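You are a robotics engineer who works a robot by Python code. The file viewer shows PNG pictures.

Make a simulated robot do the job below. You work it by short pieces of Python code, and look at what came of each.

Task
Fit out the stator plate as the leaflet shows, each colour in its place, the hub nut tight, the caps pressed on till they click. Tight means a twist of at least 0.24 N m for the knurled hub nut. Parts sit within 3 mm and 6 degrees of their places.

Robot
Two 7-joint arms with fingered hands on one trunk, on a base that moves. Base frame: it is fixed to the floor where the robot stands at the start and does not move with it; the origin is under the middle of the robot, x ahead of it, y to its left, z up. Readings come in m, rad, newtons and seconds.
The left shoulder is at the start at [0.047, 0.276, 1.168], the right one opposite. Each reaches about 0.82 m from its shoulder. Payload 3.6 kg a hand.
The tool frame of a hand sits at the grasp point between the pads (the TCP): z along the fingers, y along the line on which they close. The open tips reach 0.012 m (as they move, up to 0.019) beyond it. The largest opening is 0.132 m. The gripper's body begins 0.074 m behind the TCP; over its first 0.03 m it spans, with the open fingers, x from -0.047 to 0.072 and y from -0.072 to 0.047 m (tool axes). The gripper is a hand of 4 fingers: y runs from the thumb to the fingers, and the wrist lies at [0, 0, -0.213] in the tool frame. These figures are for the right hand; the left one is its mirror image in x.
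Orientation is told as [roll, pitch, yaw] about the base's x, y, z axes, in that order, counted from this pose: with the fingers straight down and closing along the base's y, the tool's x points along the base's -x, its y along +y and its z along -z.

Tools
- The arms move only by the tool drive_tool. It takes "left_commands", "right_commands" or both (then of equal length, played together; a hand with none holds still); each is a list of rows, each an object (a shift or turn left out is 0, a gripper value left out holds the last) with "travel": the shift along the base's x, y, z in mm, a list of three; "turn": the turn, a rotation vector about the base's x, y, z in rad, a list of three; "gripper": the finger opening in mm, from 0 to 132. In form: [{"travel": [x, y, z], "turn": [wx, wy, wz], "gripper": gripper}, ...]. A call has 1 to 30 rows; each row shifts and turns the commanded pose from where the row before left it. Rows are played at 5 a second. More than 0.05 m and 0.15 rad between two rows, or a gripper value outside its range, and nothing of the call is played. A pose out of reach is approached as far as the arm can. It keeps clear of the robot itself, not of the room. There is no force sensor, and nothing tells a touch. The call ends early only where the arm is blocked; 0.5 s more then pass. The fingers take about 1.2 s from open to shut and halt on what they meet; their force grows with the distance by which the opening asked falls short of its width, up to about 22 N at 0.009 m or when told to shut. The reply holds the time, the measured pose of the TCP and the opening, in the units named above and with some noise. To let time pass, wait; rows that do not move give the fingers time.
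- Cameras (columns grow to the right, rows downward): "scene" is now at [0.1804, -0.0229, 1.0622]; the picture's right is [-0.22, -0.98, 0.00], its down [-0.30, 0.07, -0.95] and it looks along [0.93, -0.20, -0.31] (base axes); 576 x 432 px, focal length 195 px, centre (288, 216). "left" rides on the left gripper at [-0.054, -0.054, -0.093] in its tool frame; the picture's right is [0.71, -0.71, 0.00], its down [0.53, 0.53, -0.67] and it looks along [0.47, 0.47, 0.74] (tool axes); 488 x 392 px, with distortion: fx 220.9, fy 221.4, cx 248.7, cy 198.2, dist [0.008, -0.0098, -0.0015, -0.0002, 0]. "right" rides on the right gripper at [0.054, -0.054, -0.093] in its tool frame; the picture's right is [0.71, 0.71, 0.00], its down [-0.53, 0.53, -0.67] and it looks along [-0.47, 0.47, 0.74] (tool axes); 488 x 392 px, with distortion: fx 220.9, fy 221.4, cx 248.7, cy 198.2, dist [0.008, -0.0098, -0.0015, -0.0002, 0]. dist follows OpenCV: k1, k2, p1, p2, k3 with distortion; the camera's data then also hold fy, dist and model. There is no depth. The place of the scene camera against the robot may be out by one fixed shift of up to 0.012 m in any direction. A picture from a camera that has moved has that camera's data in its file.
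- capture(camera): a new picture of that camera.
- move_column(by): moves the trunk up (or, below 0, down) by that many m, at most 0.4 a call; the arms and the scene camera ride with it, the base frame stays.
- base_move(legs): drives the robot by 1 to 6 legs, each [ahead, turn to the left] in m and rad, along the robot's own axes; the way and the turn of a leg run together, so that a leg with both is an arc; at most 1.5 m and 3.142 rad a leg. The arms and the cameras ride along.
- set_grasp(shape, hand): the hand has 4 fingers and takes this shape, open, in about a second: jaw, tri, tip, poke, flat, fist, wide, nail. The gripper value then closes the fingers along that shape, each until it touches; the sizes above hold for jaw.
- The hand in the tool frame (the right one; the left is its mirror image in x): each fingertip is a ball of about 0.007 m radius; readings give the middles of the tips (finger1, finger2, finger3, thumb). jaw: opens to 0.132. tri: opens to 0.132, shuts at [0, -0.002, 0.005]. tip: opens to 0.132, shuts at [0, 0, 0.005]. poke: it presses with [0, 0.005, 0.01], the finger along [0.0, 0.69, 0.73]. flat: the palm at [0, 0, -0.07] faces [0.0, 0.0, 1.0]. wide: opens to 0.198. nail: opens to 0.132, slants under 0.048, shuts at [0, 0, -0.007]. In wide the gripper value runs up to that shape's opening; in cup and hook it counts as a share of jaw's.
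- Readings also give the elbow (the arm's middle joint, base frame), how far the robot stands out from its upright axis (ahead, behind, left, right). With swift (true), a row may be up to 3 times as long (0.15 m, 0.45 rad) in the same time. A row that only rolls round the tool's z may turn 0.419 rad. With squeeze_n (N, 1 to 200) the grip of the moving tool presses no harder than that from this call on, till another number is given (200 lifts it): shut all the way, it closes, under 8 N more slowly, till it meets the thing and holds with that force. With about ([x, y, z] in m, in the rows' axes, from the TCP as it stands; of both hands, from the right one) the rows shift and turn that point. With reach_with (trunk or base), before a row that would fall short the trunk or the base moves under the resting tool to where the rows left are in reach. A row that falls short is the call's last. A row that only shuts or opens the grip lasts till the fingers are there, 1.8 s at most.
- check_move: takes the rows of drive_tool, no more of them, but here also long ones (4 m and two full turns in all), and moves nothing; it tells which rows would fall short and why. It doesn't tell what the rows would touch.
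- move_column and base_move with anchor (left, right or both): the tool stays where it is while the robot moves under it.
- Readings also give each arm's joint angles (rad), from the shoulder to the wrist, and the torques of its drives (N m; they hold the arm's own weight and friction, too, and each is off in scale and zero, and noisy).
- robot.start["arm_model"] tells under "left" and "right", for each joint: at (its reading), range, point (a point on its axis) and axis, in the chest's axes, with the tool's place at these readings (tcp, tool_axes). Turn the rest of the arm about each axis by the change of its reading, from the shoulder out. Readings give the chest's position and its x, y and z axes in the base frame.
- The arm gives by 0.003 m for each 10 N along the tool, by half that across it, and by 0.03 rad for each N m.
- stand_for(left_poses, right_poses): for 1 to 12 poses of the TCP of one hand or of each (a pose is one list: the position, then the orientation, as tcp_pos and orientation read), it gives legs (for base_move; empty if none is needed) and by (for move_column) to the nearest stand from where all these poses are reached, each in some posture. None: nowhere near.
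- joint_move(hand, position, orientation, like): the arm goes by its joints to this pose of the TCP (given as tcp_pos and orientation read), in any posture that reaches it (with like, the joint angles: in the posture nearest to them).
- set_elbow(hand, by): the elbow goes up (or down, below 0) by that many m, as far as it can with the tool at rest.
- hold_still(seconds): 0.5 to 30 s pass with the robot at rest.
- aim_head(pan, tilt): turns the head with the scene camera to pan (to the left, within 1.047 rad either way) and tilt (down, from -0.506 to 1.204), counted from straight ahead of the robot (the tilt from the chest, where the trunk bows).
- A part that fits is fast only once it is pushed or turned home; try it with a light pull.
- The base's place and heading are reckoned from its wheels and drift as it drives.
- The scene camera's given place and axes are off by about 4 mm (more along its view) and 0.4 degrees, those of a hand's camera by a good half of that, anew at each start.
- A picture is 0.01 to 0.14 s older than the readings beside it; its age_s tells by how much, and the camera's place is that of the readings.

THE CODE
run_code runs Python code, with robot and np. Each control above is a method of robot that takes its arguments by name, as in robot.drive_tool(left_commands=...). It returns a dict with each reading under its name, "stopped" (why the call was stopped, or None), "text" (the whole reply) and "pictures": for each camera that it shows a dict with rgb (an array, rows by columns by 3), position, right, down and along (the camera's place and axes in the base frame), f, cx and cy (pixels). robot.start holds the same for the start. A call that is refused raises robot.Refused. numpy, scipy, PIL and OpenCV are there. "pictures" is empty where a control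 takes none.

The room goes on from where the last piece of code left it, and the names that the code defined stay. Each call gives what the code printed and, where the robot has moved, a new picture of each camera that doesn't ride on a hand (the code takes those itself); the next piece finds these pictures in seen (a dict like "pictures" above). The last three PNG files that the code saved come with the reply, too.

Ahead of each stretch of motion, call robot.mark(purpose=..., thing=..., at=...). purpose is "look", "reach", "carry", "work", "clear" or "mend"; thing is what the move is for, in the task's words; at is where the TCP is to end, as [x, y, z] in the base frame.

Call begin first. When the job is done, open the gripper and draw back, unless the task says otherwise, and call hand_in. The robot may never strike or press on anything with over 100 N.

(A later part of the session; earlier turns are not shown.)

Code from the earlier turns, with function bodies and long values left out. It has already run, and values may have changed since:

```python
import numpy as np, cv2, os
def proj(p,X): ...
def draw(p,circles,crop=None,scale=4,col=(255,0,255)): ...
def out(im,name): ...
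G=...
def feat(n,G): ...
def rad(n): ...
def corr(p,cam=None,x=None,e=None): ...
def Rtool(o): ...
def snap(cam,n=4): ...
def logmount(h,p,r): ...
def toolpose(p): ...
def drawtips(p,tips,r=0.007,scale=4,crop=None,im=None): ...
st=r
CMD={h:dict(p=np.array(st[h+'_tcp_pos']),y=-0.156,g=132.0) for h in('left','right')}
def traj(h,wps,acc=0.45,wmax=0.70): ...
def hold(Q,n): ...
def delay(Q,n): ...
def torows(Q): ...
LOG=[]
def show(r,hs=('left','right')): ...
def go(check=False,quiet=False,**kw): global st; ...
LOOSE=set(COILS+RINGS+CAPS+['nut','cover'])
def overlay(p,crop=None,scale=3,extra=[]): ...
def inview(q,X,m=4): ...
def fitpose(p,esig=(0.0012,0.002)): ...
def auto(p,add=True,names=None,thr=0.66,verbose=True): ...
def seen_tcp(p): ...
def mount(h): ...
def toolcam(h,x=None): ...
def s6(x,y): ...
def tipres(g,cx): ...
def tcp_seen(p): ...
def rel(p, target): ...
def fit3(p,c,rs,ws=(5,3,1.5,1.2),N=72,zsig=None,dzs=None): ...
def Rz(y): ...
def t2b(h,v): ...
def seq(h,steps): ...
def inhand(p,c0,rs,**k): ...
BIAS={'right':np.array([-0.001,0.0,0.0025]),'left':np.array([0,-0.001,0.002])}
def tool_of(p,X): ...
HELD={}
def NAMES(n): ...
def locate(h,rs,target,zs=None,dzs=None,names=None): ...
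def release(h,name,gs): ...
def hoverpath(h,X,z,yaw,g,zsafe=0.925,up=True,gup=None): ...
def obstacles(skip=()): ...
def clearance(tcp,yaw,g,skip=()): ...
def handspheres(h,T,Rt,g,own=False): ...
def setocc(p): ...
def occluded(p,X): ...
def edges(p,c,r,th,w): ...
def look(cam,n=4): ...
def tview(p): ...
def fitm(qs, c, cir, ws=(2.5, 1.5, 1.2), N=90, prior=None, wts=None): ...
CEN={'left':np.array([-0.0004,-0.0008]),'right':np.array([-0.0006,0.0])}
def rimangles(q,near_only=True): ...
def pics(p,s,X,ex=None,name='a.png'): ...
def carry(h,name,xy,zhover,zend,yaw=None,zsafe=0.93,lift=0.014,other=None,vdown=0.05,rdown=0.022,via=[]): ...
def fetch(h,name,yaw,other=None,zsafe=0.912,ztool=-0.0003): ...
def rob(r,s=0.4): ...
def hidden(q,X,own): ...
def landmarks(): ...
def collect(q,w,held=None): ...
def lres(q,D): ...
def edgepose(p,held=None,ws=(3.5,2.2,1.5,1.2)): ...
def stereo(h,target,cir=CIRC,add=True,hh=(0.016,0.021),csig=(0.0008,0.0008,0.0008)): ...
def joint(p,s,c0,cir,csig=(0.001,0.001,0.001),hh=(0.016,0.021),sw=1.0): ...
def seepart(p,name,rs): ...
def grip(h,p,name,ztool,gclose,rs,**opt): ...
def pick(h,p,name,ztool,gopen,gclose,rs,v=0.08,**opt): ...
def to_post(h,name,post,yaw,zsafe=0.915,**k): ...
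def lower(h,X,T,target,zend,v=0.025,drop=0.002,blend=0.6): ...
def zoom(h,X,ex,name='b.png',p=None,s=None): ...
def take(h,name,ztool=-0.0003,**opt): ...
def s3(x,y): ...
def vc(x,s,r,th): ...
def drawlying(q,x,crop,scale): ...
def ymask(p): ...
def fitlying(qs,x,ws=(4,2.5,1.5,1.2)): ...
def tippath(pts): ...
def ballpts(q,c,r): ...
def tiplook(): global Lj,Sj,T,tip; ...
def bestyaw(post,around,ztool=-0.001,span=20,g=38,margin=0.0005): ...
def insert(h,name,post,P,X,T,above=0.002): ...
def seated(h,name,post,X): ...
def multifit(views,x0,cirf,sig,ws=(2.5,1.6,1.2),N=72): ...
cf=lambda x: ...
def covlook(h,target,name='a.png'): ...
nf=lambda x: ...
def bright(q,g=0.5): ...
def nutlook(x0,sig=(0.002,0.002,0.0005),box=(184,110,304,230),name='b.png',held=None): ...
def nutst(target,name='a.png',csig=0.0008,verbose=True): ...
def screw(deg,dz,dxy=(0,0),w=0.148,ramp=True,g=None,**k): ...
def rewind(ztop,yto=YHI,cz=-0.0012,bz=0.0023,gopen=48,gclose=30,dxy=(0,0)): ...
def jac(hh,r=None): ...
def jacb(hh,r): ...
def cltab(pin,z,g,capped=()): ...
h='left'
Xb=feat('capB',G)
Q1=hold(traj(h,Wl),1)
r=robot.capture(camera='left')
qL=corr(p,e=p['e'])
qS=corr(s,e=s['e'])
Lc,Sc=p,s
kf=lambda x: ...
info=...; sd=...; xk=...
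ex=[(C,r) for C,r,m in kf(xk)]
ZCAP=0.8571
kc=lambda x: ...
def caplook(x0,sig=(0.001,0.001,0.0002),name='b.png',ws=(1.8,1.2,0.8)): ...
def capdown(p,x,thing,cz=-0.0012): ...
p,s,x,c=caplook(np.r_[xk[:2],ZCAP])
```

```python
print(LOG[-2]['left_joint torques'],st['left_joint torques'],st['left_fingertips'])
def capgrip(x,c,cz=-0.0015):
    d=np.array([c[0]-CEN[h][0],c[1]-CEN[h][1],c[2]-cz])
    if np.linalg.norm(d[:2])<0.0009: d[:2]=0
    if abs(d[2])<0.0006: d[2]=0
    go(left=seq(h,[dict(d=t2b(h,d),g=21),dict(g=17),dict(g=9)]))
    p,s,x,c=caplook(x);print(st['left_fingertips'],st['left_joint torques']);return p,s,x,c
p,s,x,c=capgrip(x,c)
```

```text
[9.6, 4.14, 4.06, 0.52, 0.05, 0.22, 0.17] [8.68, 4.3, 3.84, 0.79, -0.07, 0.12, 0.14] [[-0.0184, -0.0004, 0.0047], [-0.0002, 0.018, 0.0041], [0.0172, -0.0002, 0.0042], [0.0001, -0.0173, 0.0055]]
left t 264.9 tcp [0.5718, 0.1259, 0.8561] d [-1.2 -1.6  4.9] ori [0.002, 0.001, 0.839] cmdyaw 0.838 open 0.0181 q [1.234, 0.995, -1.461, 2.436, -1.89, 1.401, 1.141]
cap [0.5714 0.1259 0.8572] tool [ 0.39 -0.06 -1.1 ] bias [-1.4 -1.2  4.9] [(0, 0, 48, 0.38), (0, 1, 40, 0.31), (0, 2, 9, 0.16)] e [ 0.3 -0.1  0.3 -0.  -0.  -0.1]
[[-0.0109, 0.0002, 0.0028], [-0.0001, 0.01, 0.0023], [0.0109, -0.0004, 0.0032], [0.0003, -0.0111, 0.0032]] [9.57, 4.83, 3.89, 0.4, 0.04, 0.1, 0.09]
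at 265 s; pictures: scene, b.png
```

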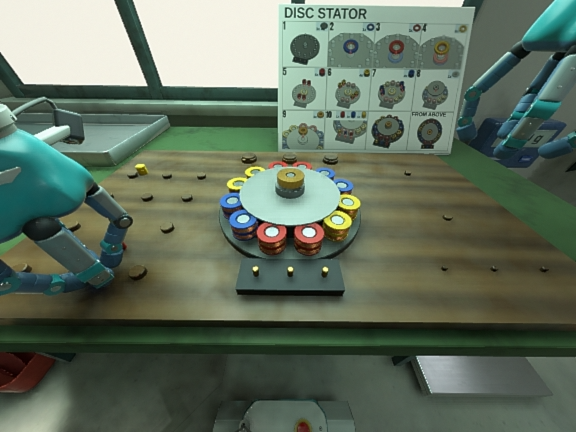

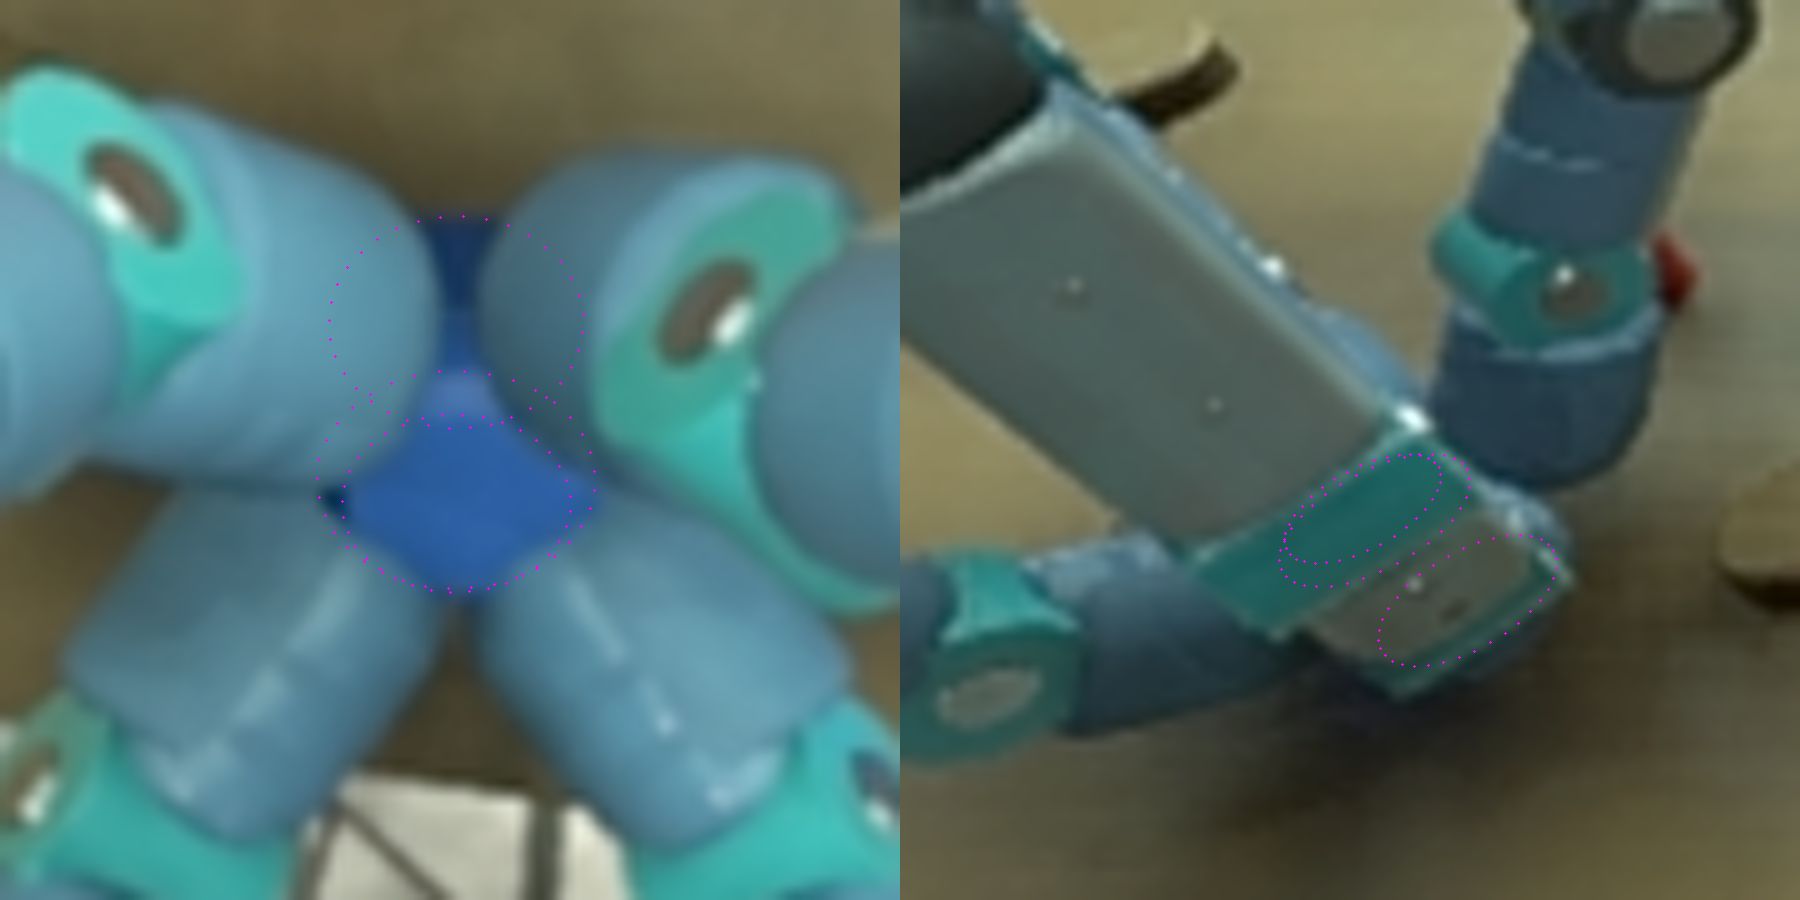

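```python
HELD[h]=np.array([0.0,-0.0003,-0.0011]);LOOSE.discard('capB')
print(NAMES('capB'))
BIAS['left']=np.array([-0.0006,-0.0015,0.0028])
def pinlook(target,name='a.png',csig=(0.0004,0.0004,0.0003),use_s=False):
    p=look(h);s=look('scene',6);Xg=CMD[h]['p']+BIAS[h]+t2b(h,HELD[h])
    edgepose(s,(Xg,0.008,0.017),ws=(2.2,1.5,1.2));edgepose(p,(Xg,0.009,0.017))
    T,Rt=tcp_seen(p);X0=T+Rt@HELD[h];q=corr(p,e=p['e']);qs=corr(s,e=s['e'])
    D=collect(q,1.2,(X0,0.009,0.017));lm=(sorted(set(D[5].tolist())),len(D[5]),round(float(np.median(np.abs(lres(q,D)))),2))
    print('err',np.round((X0-target)*1000,2),'top z %.4f'%X0[2],'bias',np.round((T-CMD[h]['p'])*1000,1),'e',np.round(p['e']*1000,1),lm,st['left_joint torques'],st['left_opening'])
    ex=[(X0,0.0061,(255,255,0)),(X0-[0,0,0.0019],0.0075,(255,255,0)),(X0-[0,0,0.0167],0.0075,(0,255,255))]
    out(np.hstack([overlay(p,(94,10,394,260),3.6,extra=ex),overlay(s,(240,205,340,305),9,extra=ex)]),name)
    return p,s,X0,T
Pm=feat('pinM',G)
dp=(Pm+[0,0,0.021]-CMD[h]['p'])*1000
carry(h,'capB',Pm,Pm[2]+0.017+0.005+HELD[h][2],0.868,yaw=np.radians(81),zsafe=0.900,lift=0.012,rdown=0.014)
p,s,X,T=pinlook(Pm)
out(np.hstack([draw(bright(corr(p,e=p['e']),0.8),[],(204,130,294,220),10),draw(bright(corr(Lc,e=Lc['e']),0.8),[],(204,130,294,220),10)]),'b.png')
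```

```text
blue cap
left t 267.4 tcp [0.5419, -0.0655, 0.8841] d [ 0.4 -2.3  4.4] ori [0.003, -0.001, 1.414] cmdyaw 1.414 open 0.0181 q [1.433, 0.339, -1.381, 2.018, -1.752, 1.527, 1.953]
err [ 0.29 -1.   22.92] top z 0.8845 bias [-0.3 -2.5  3.7] e [ 1.2 -0.1  0.2 -0.7 -0.6  0.5] (['pinL', 'post5', 'post7', 'post8'], 126, 0.12) [10.41, 3.47, 5.11, 0.28, -0.01, 0.17, 0.18] 0.0181
at 267 s; pictures: scene, a.png, b.png
```

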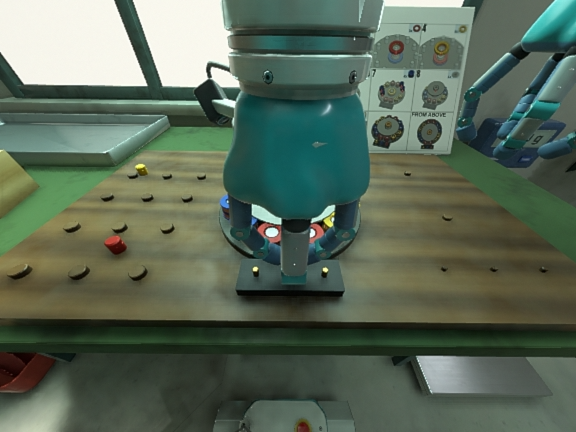

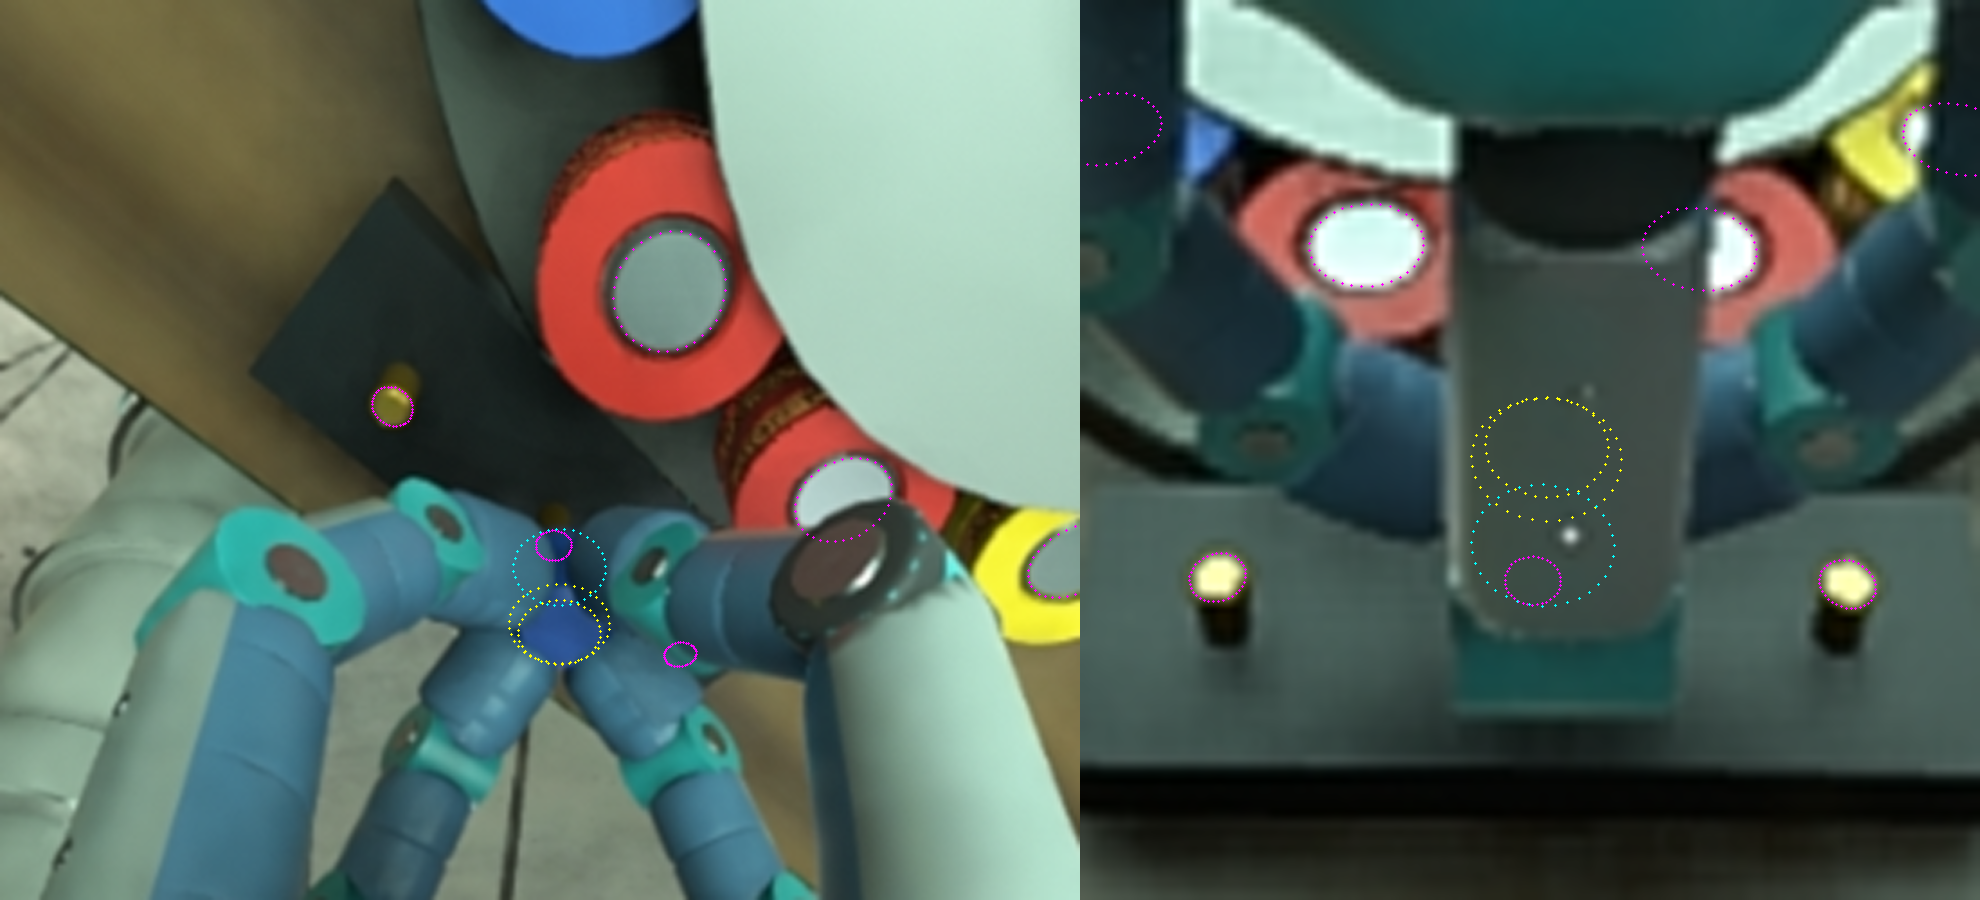

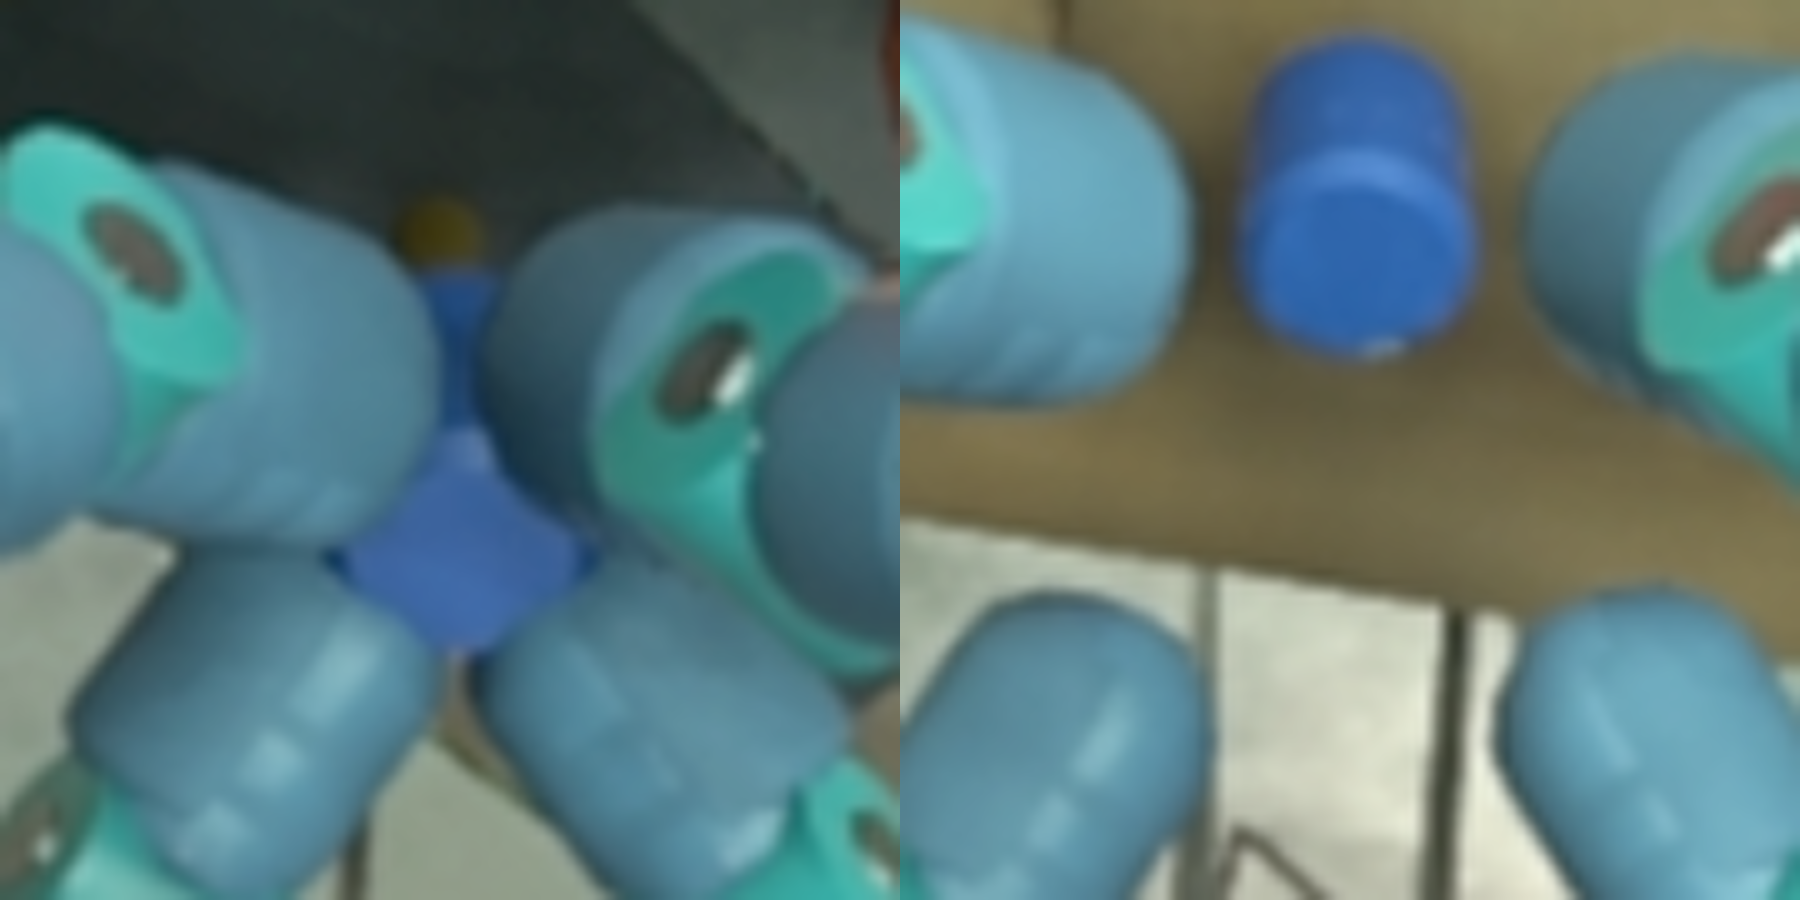

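```python
d=Pm-X
go(left=[dict(p=CMD[h]['p']+[d[0],d[1],-(X[2]-0.8798)],v=0.025)],quiet=True)
p,s,X,T=pinlook(Pm)
```

```text
err [-0.01 -0.19 18.55] top z 0.8801 bias [-0.3 -2.7  4. ] e [-0.4 -1.1  0.4 -1.2 -0.6  1.1] (['pinL', 'pinR', 'post5', 'post7', 'post8'], 134, 0.2) [10.4, 3.54, 4.71, 0.32, -0.09, 0.06, 0.14] 0.0181
at 268 s; pictures: scene, a.png
```

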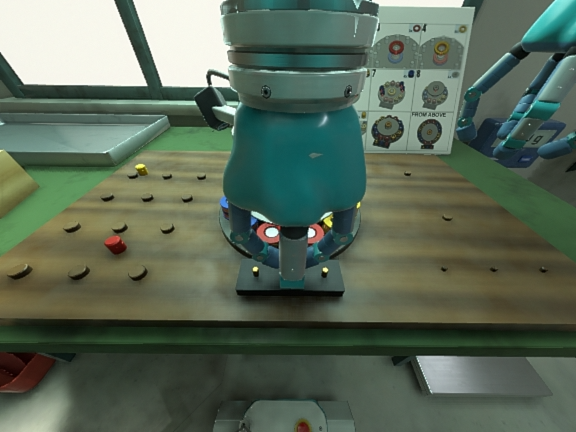

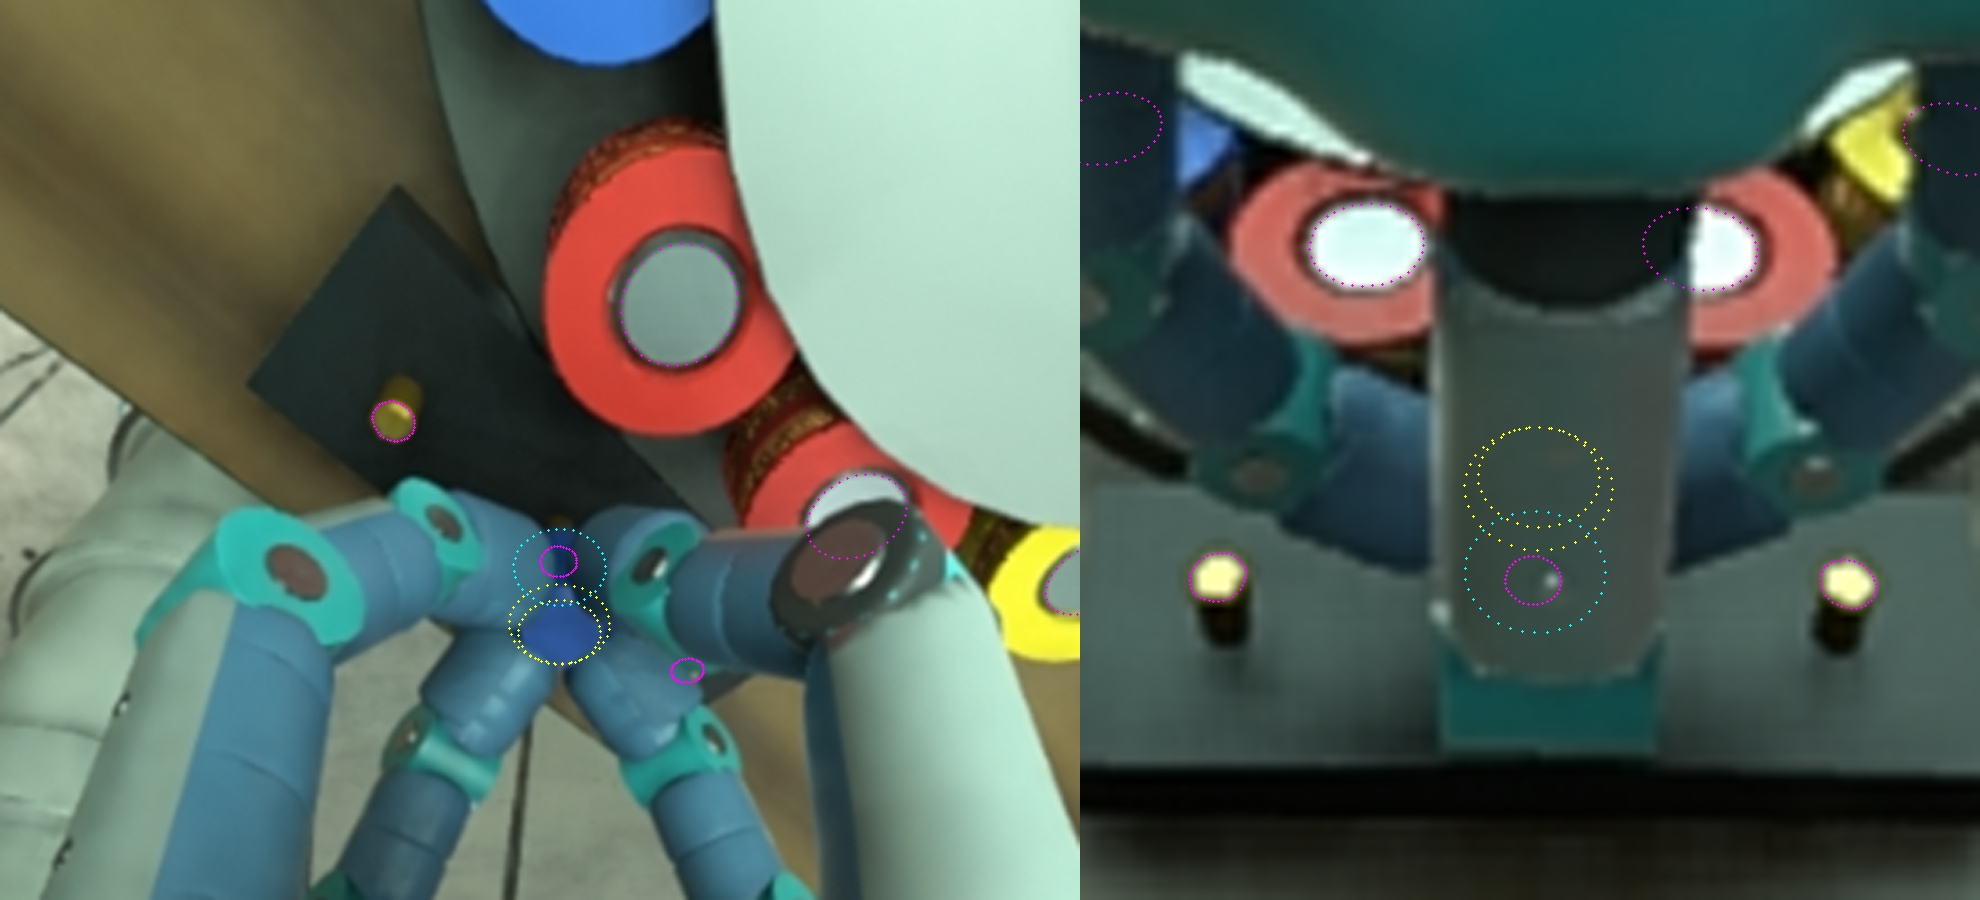

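```python
tqr=np.array(st['left_joint torques']);pref=p
def force():
    J=jacb('left',st)[0];dt=np.array(st['left_joint torques'])-tqr;w=np.array([1,1,1,1,3,3.])
    return np.round(-np.linalg.lstsq(J[:6,:3]*w[:,None],dt[:6]*w,rcond=None)[0],1)
def strip(ps,name='b.png'):
    out(np.hstack([draw(bright(q,0.7),[],(228,140,272,206),9) for q in ps][-5:]),name)
PS=[p];zprev=X[2]
for dz in (0.005,0.003):
    go(left=[dict(p=CMD[h]['p']+[0,0,-dz],v=0.02)],quiet=True)
    p,s,X,T=pinlook(Pm);PS.append(p);print('  asked',dz*1000,'went %.2f'%((zprev-X[2])*1000),'F',force(),st['left_fingertips'])
    if zprev-X[2]<dz-0.0012: break
    zprev=X[2]
strip(PS)
```

```text
err [-1.2   0.08 13.48] top z 0.8751 bias [-1.5 -2.4  4. ] e [-0.3  0.1  0.9 -0.8 -0.4  0.5] (['pinL', 'pinR', 'post5', 'post7', 'post8'], 115, 0.2) [10.4, 3.26, 4.48, -0.26, -0.28, 0.4, 0.12] 0.0174
  asked 5.0 went 5.08 F [-1.1 -0.4  0.8] [[-0.0089, -0.0001, 0.0024], [-0.0002, 0.0071, 0.0008], [0.0093, 0.0003, 0.0021], [0.0, -0.0088, 0.0022]]
err [-1.05  0.27 11.19] top z 0.8728 bias [-1.4 -2.2  4.7] e [ 0.5 -0.5  0.2 -0.5 -0.3  0.2] (['pinL', 'post5', 'post7', 'post8'], 107, 0.15) [10.34, 3.74, 4.06, -0.52, -0.27, 0.73, 0.13] 0.017
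  asked 3.0 went 2.28 F [-1.8 -1.7  1.2] [[-0.0089, -0.0001, 0.0024], [0.0002, 0.0088, 0.0016], [0.0093, 0.0003, 0.0021], [0.0, -0.0088, 0.0022]]
at 269 s; pictures: scene, a.png, b.png
```

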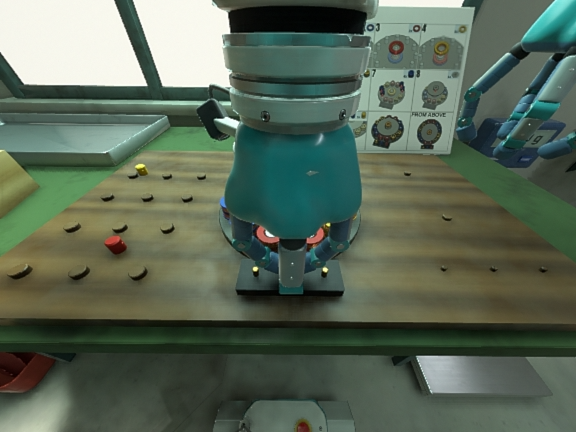

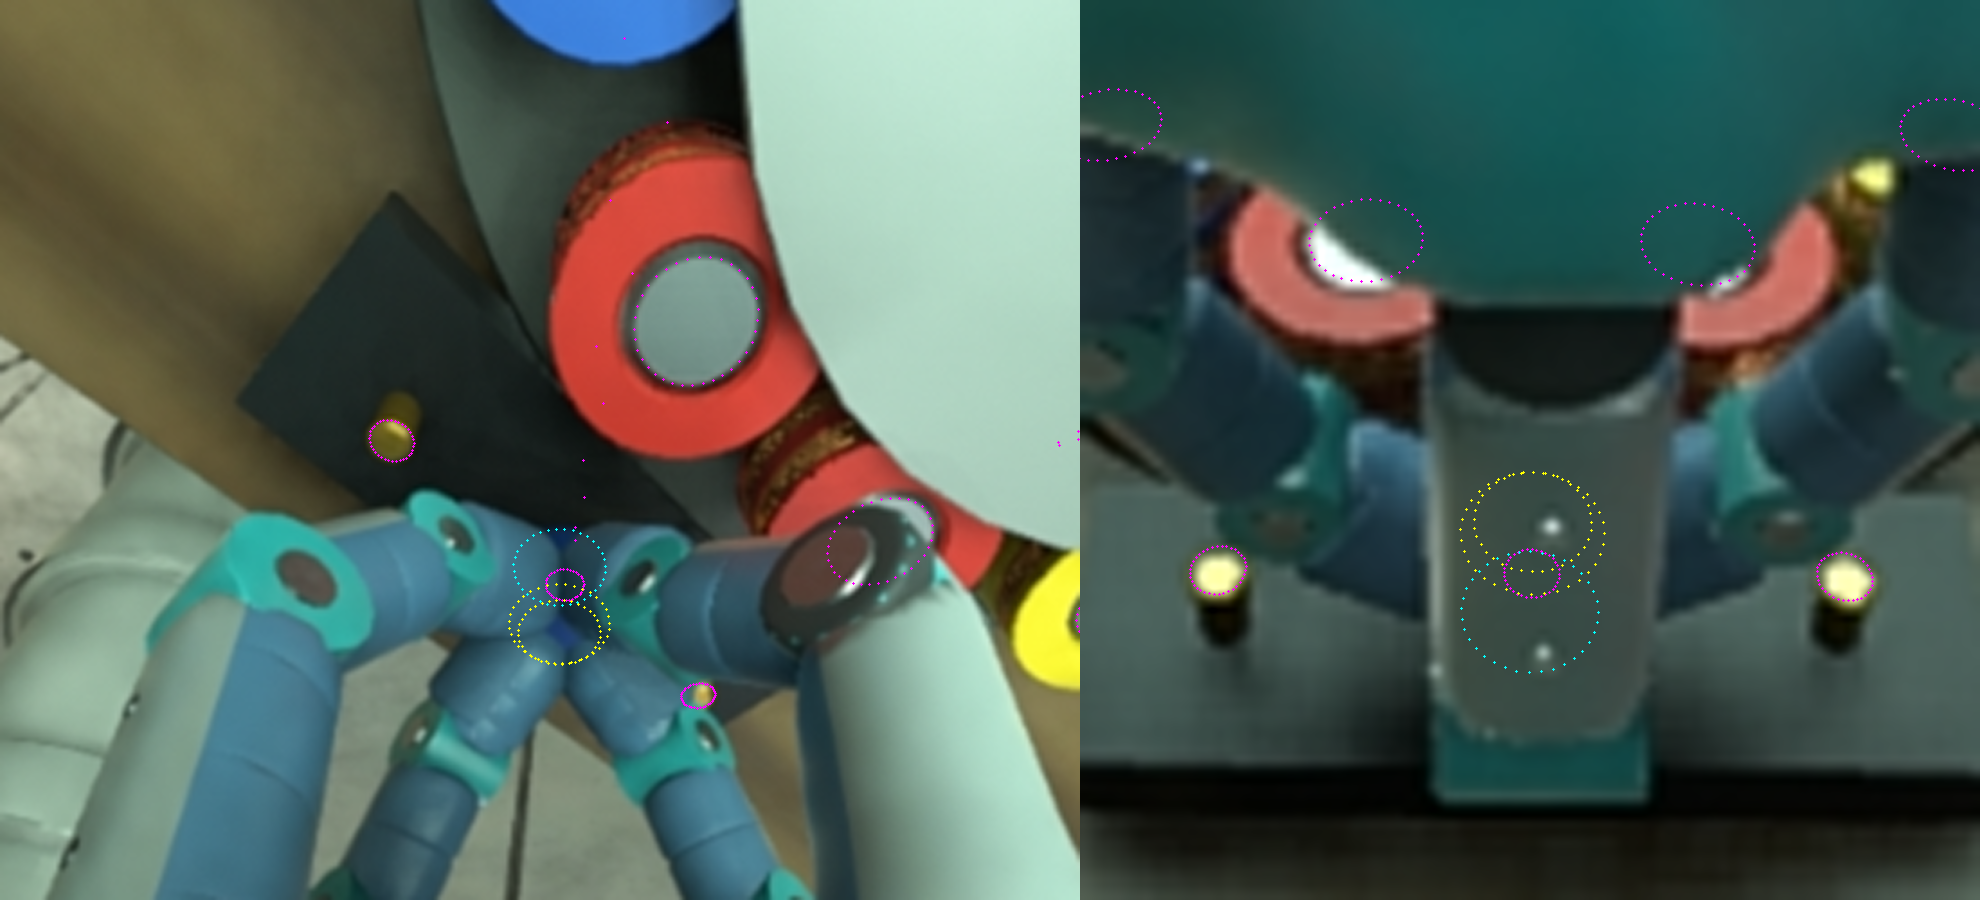

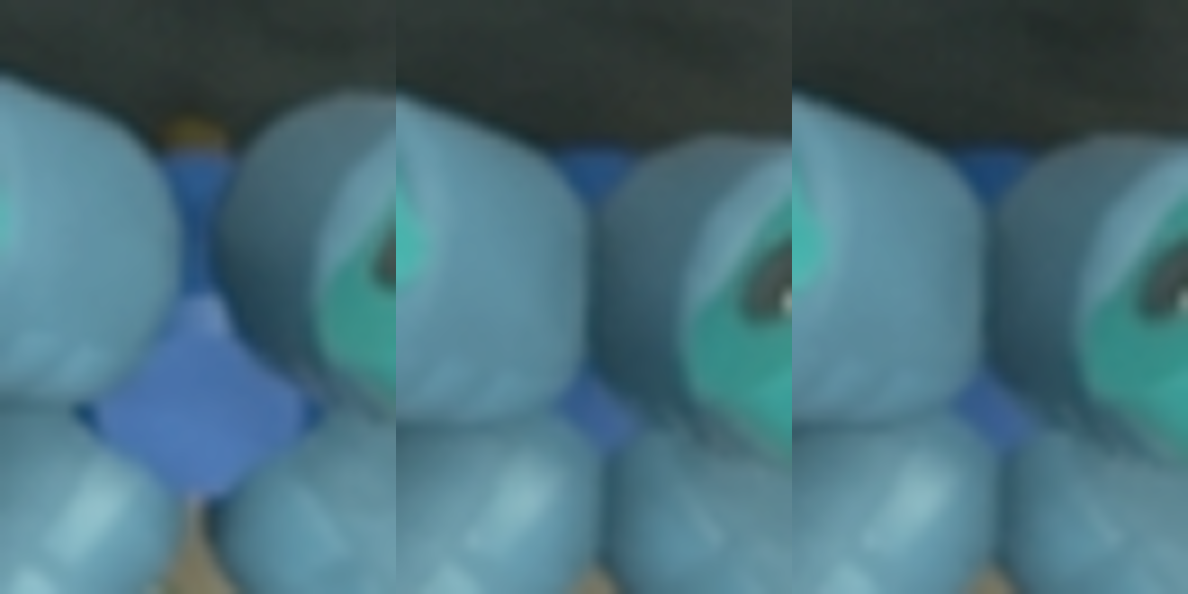

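```python
zprev=X[2]
robot.mark(purpose='work',thing='blue cap',at=[float(Pm[0]),float(Pm[1]),0.868])
for k,dz in enumerate((0.003,0.003)):
    go(left=[dict(p=CMD[h]['p']+[0.0005*(k==0),0,-dz],v=0.02)],quiet=True)
    p,s,X,T=pinlook(Pm);PS.append(p);F=force();print('  asked',dz*1000,'went %.2f'%((zprev-X[2])*1000),'F',F,st['left_fingertips'])
    zprev=X[2]
    if F[2]>14: break
strip(PS)
```

```text
err [-0.88  0.16  8.32] top z 0.8699 bias [-1.7 -2.3  4.8] e [ 0.2 -0.7 -0.4 -0.4 -0.3  0.6] (['pinL', 'post5', 'post7', 'post8'], 100, 0.1) [10.88, 4.33, 4.04, -0.84, -0.4, 0.88, 0.08] 0.0168
  asked 3.0 went 2.88 F [-2.9 -2.1  0.5] [[-0.0089, -0.0001, 0.0024], [0.0001, 0.0071, 0.0005], [0.0093, 0.0003, 0.0021], [0.0, -0.0088, 0.0022]]
err [-0.94  0.13  7.92] top z 0.8695 bias [-1.8 -2.4  7.4] e [ 0.2 -0.7 -0.4 -0.3 -0.2  0.8] (['pinL', 'post5', 'post7', 'post8'], 96, 0.1) [9.25, 3.36, 2.56, -0.78, -0.44, 0.56, 0.17] 0.0168
  asked 3.0 went 0.39 F [-1.9 -0.6  6.8] [[-0.0089, -0.0001, 0.0024], [0.0001, 0.0071, 0.0005], [0.0093, 0.0003, 0.0021], [0.0, -0.0088, 0.0022]]
at 270 s; pictures: scene, a.png, b.png
```

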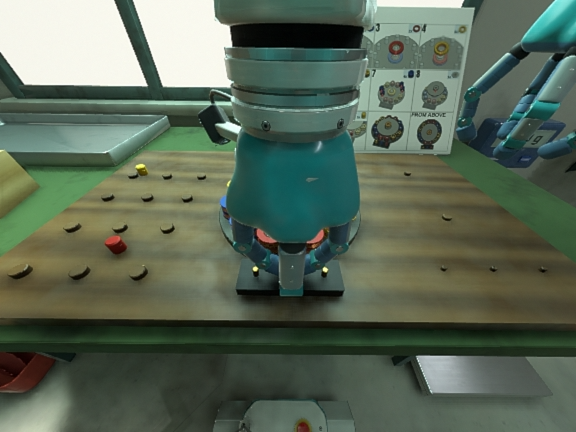

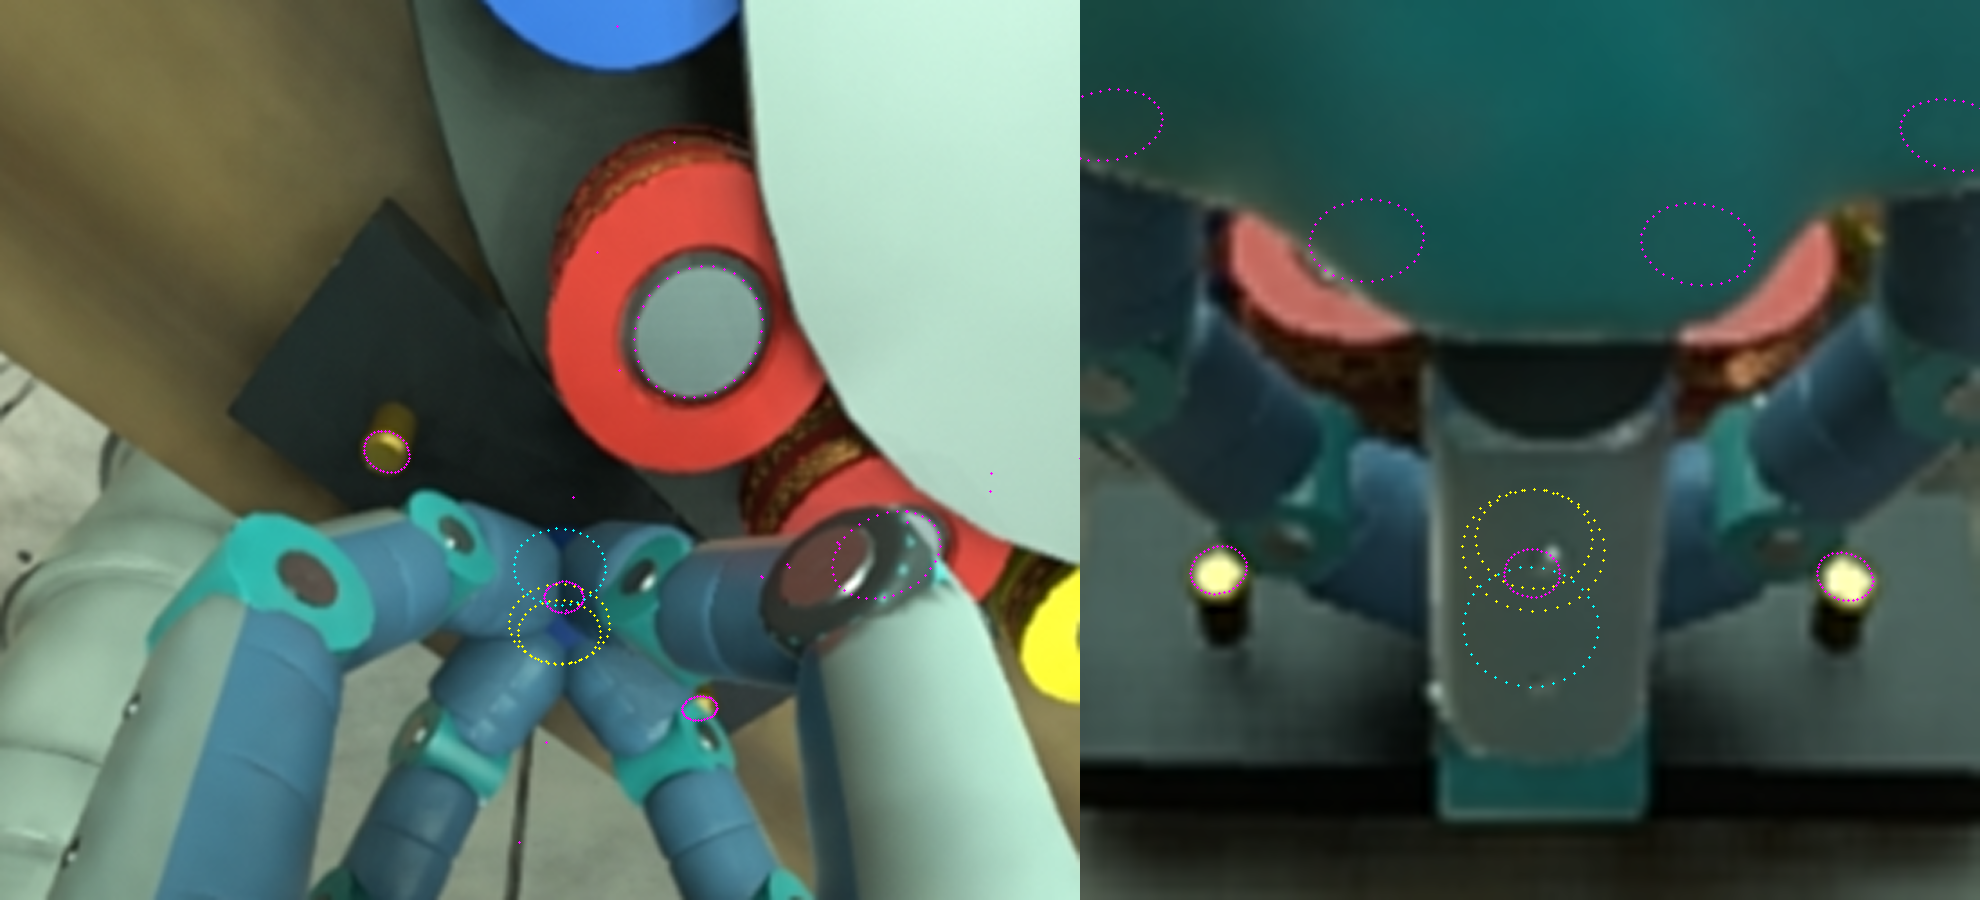

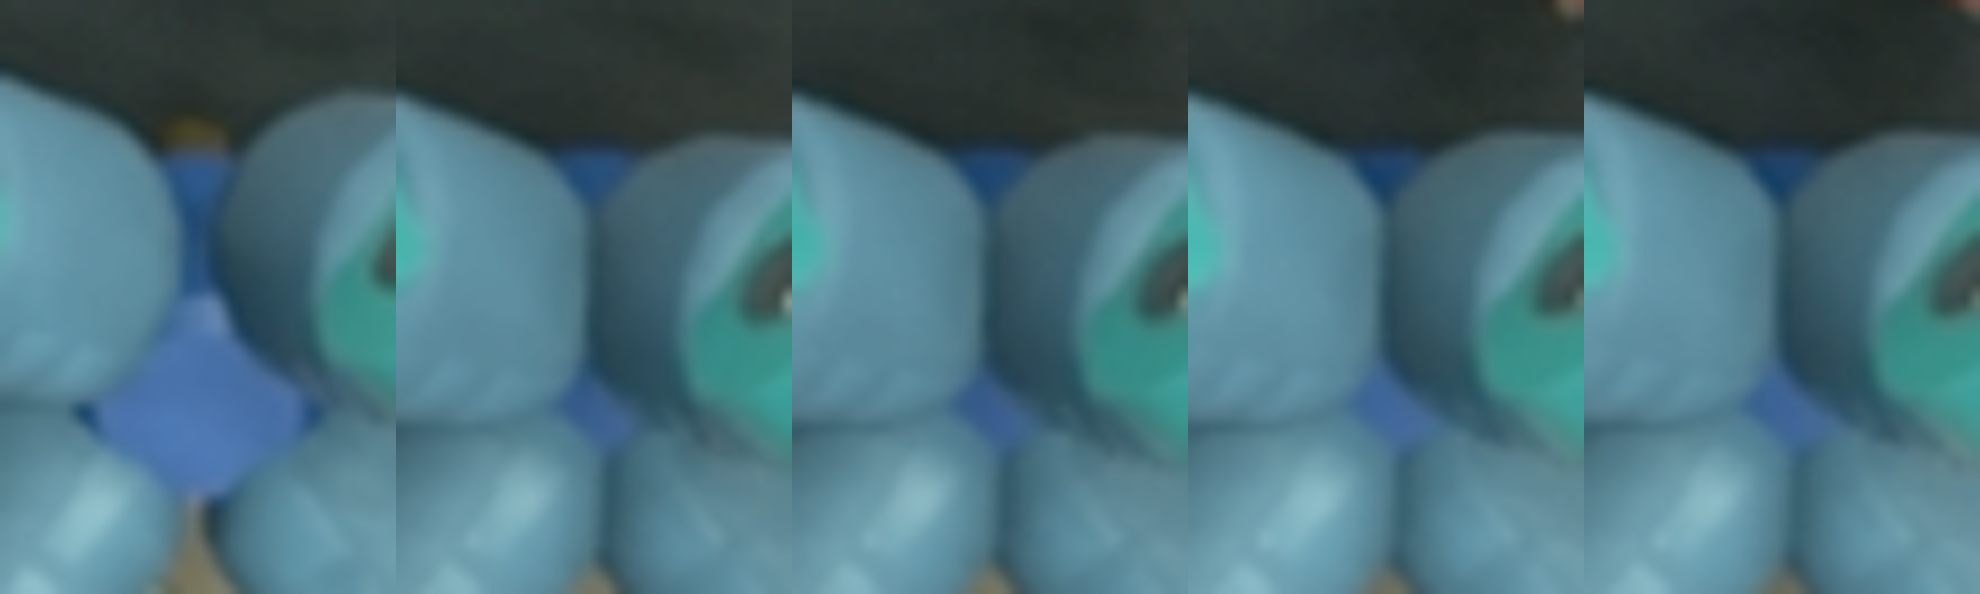

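```python
zprev=X[2]
go(left=[dict(p=CMD[h]['p']+[0.0003,0,-0.004],v=0.02)],quiet=True)
p,s,X,T=pinlook(Pm);PS.append(p);F=force();print('went %.2f'%((zprev-X[2])*1000),'F',F,st['left_fingertips'])
strip(PS)
```

```text
err [-1.08 -0.02  6.58] top z 0.8682 bias [-2.2 -2.5 10.1] e [-0.  -0.4  0.7 -0.4  0.1  0.8] (['pinL', 'post5', 'post7'], 88, 0.1) [7.85, 3.65, 0.92, -1.99, -0.71, 0.33, 0.08] 0.0172
went 1.34 F [-2.9  0.9 14. ] [[-0.0089, -0.0001, 0.0024], [0.0001, 0.0071, 0.0005], [0.0093, 0.0003, 0.0021], [0.0, -0.0088, 0.0022]]
at 271 s; pictures: scene, a.png, b.png
```

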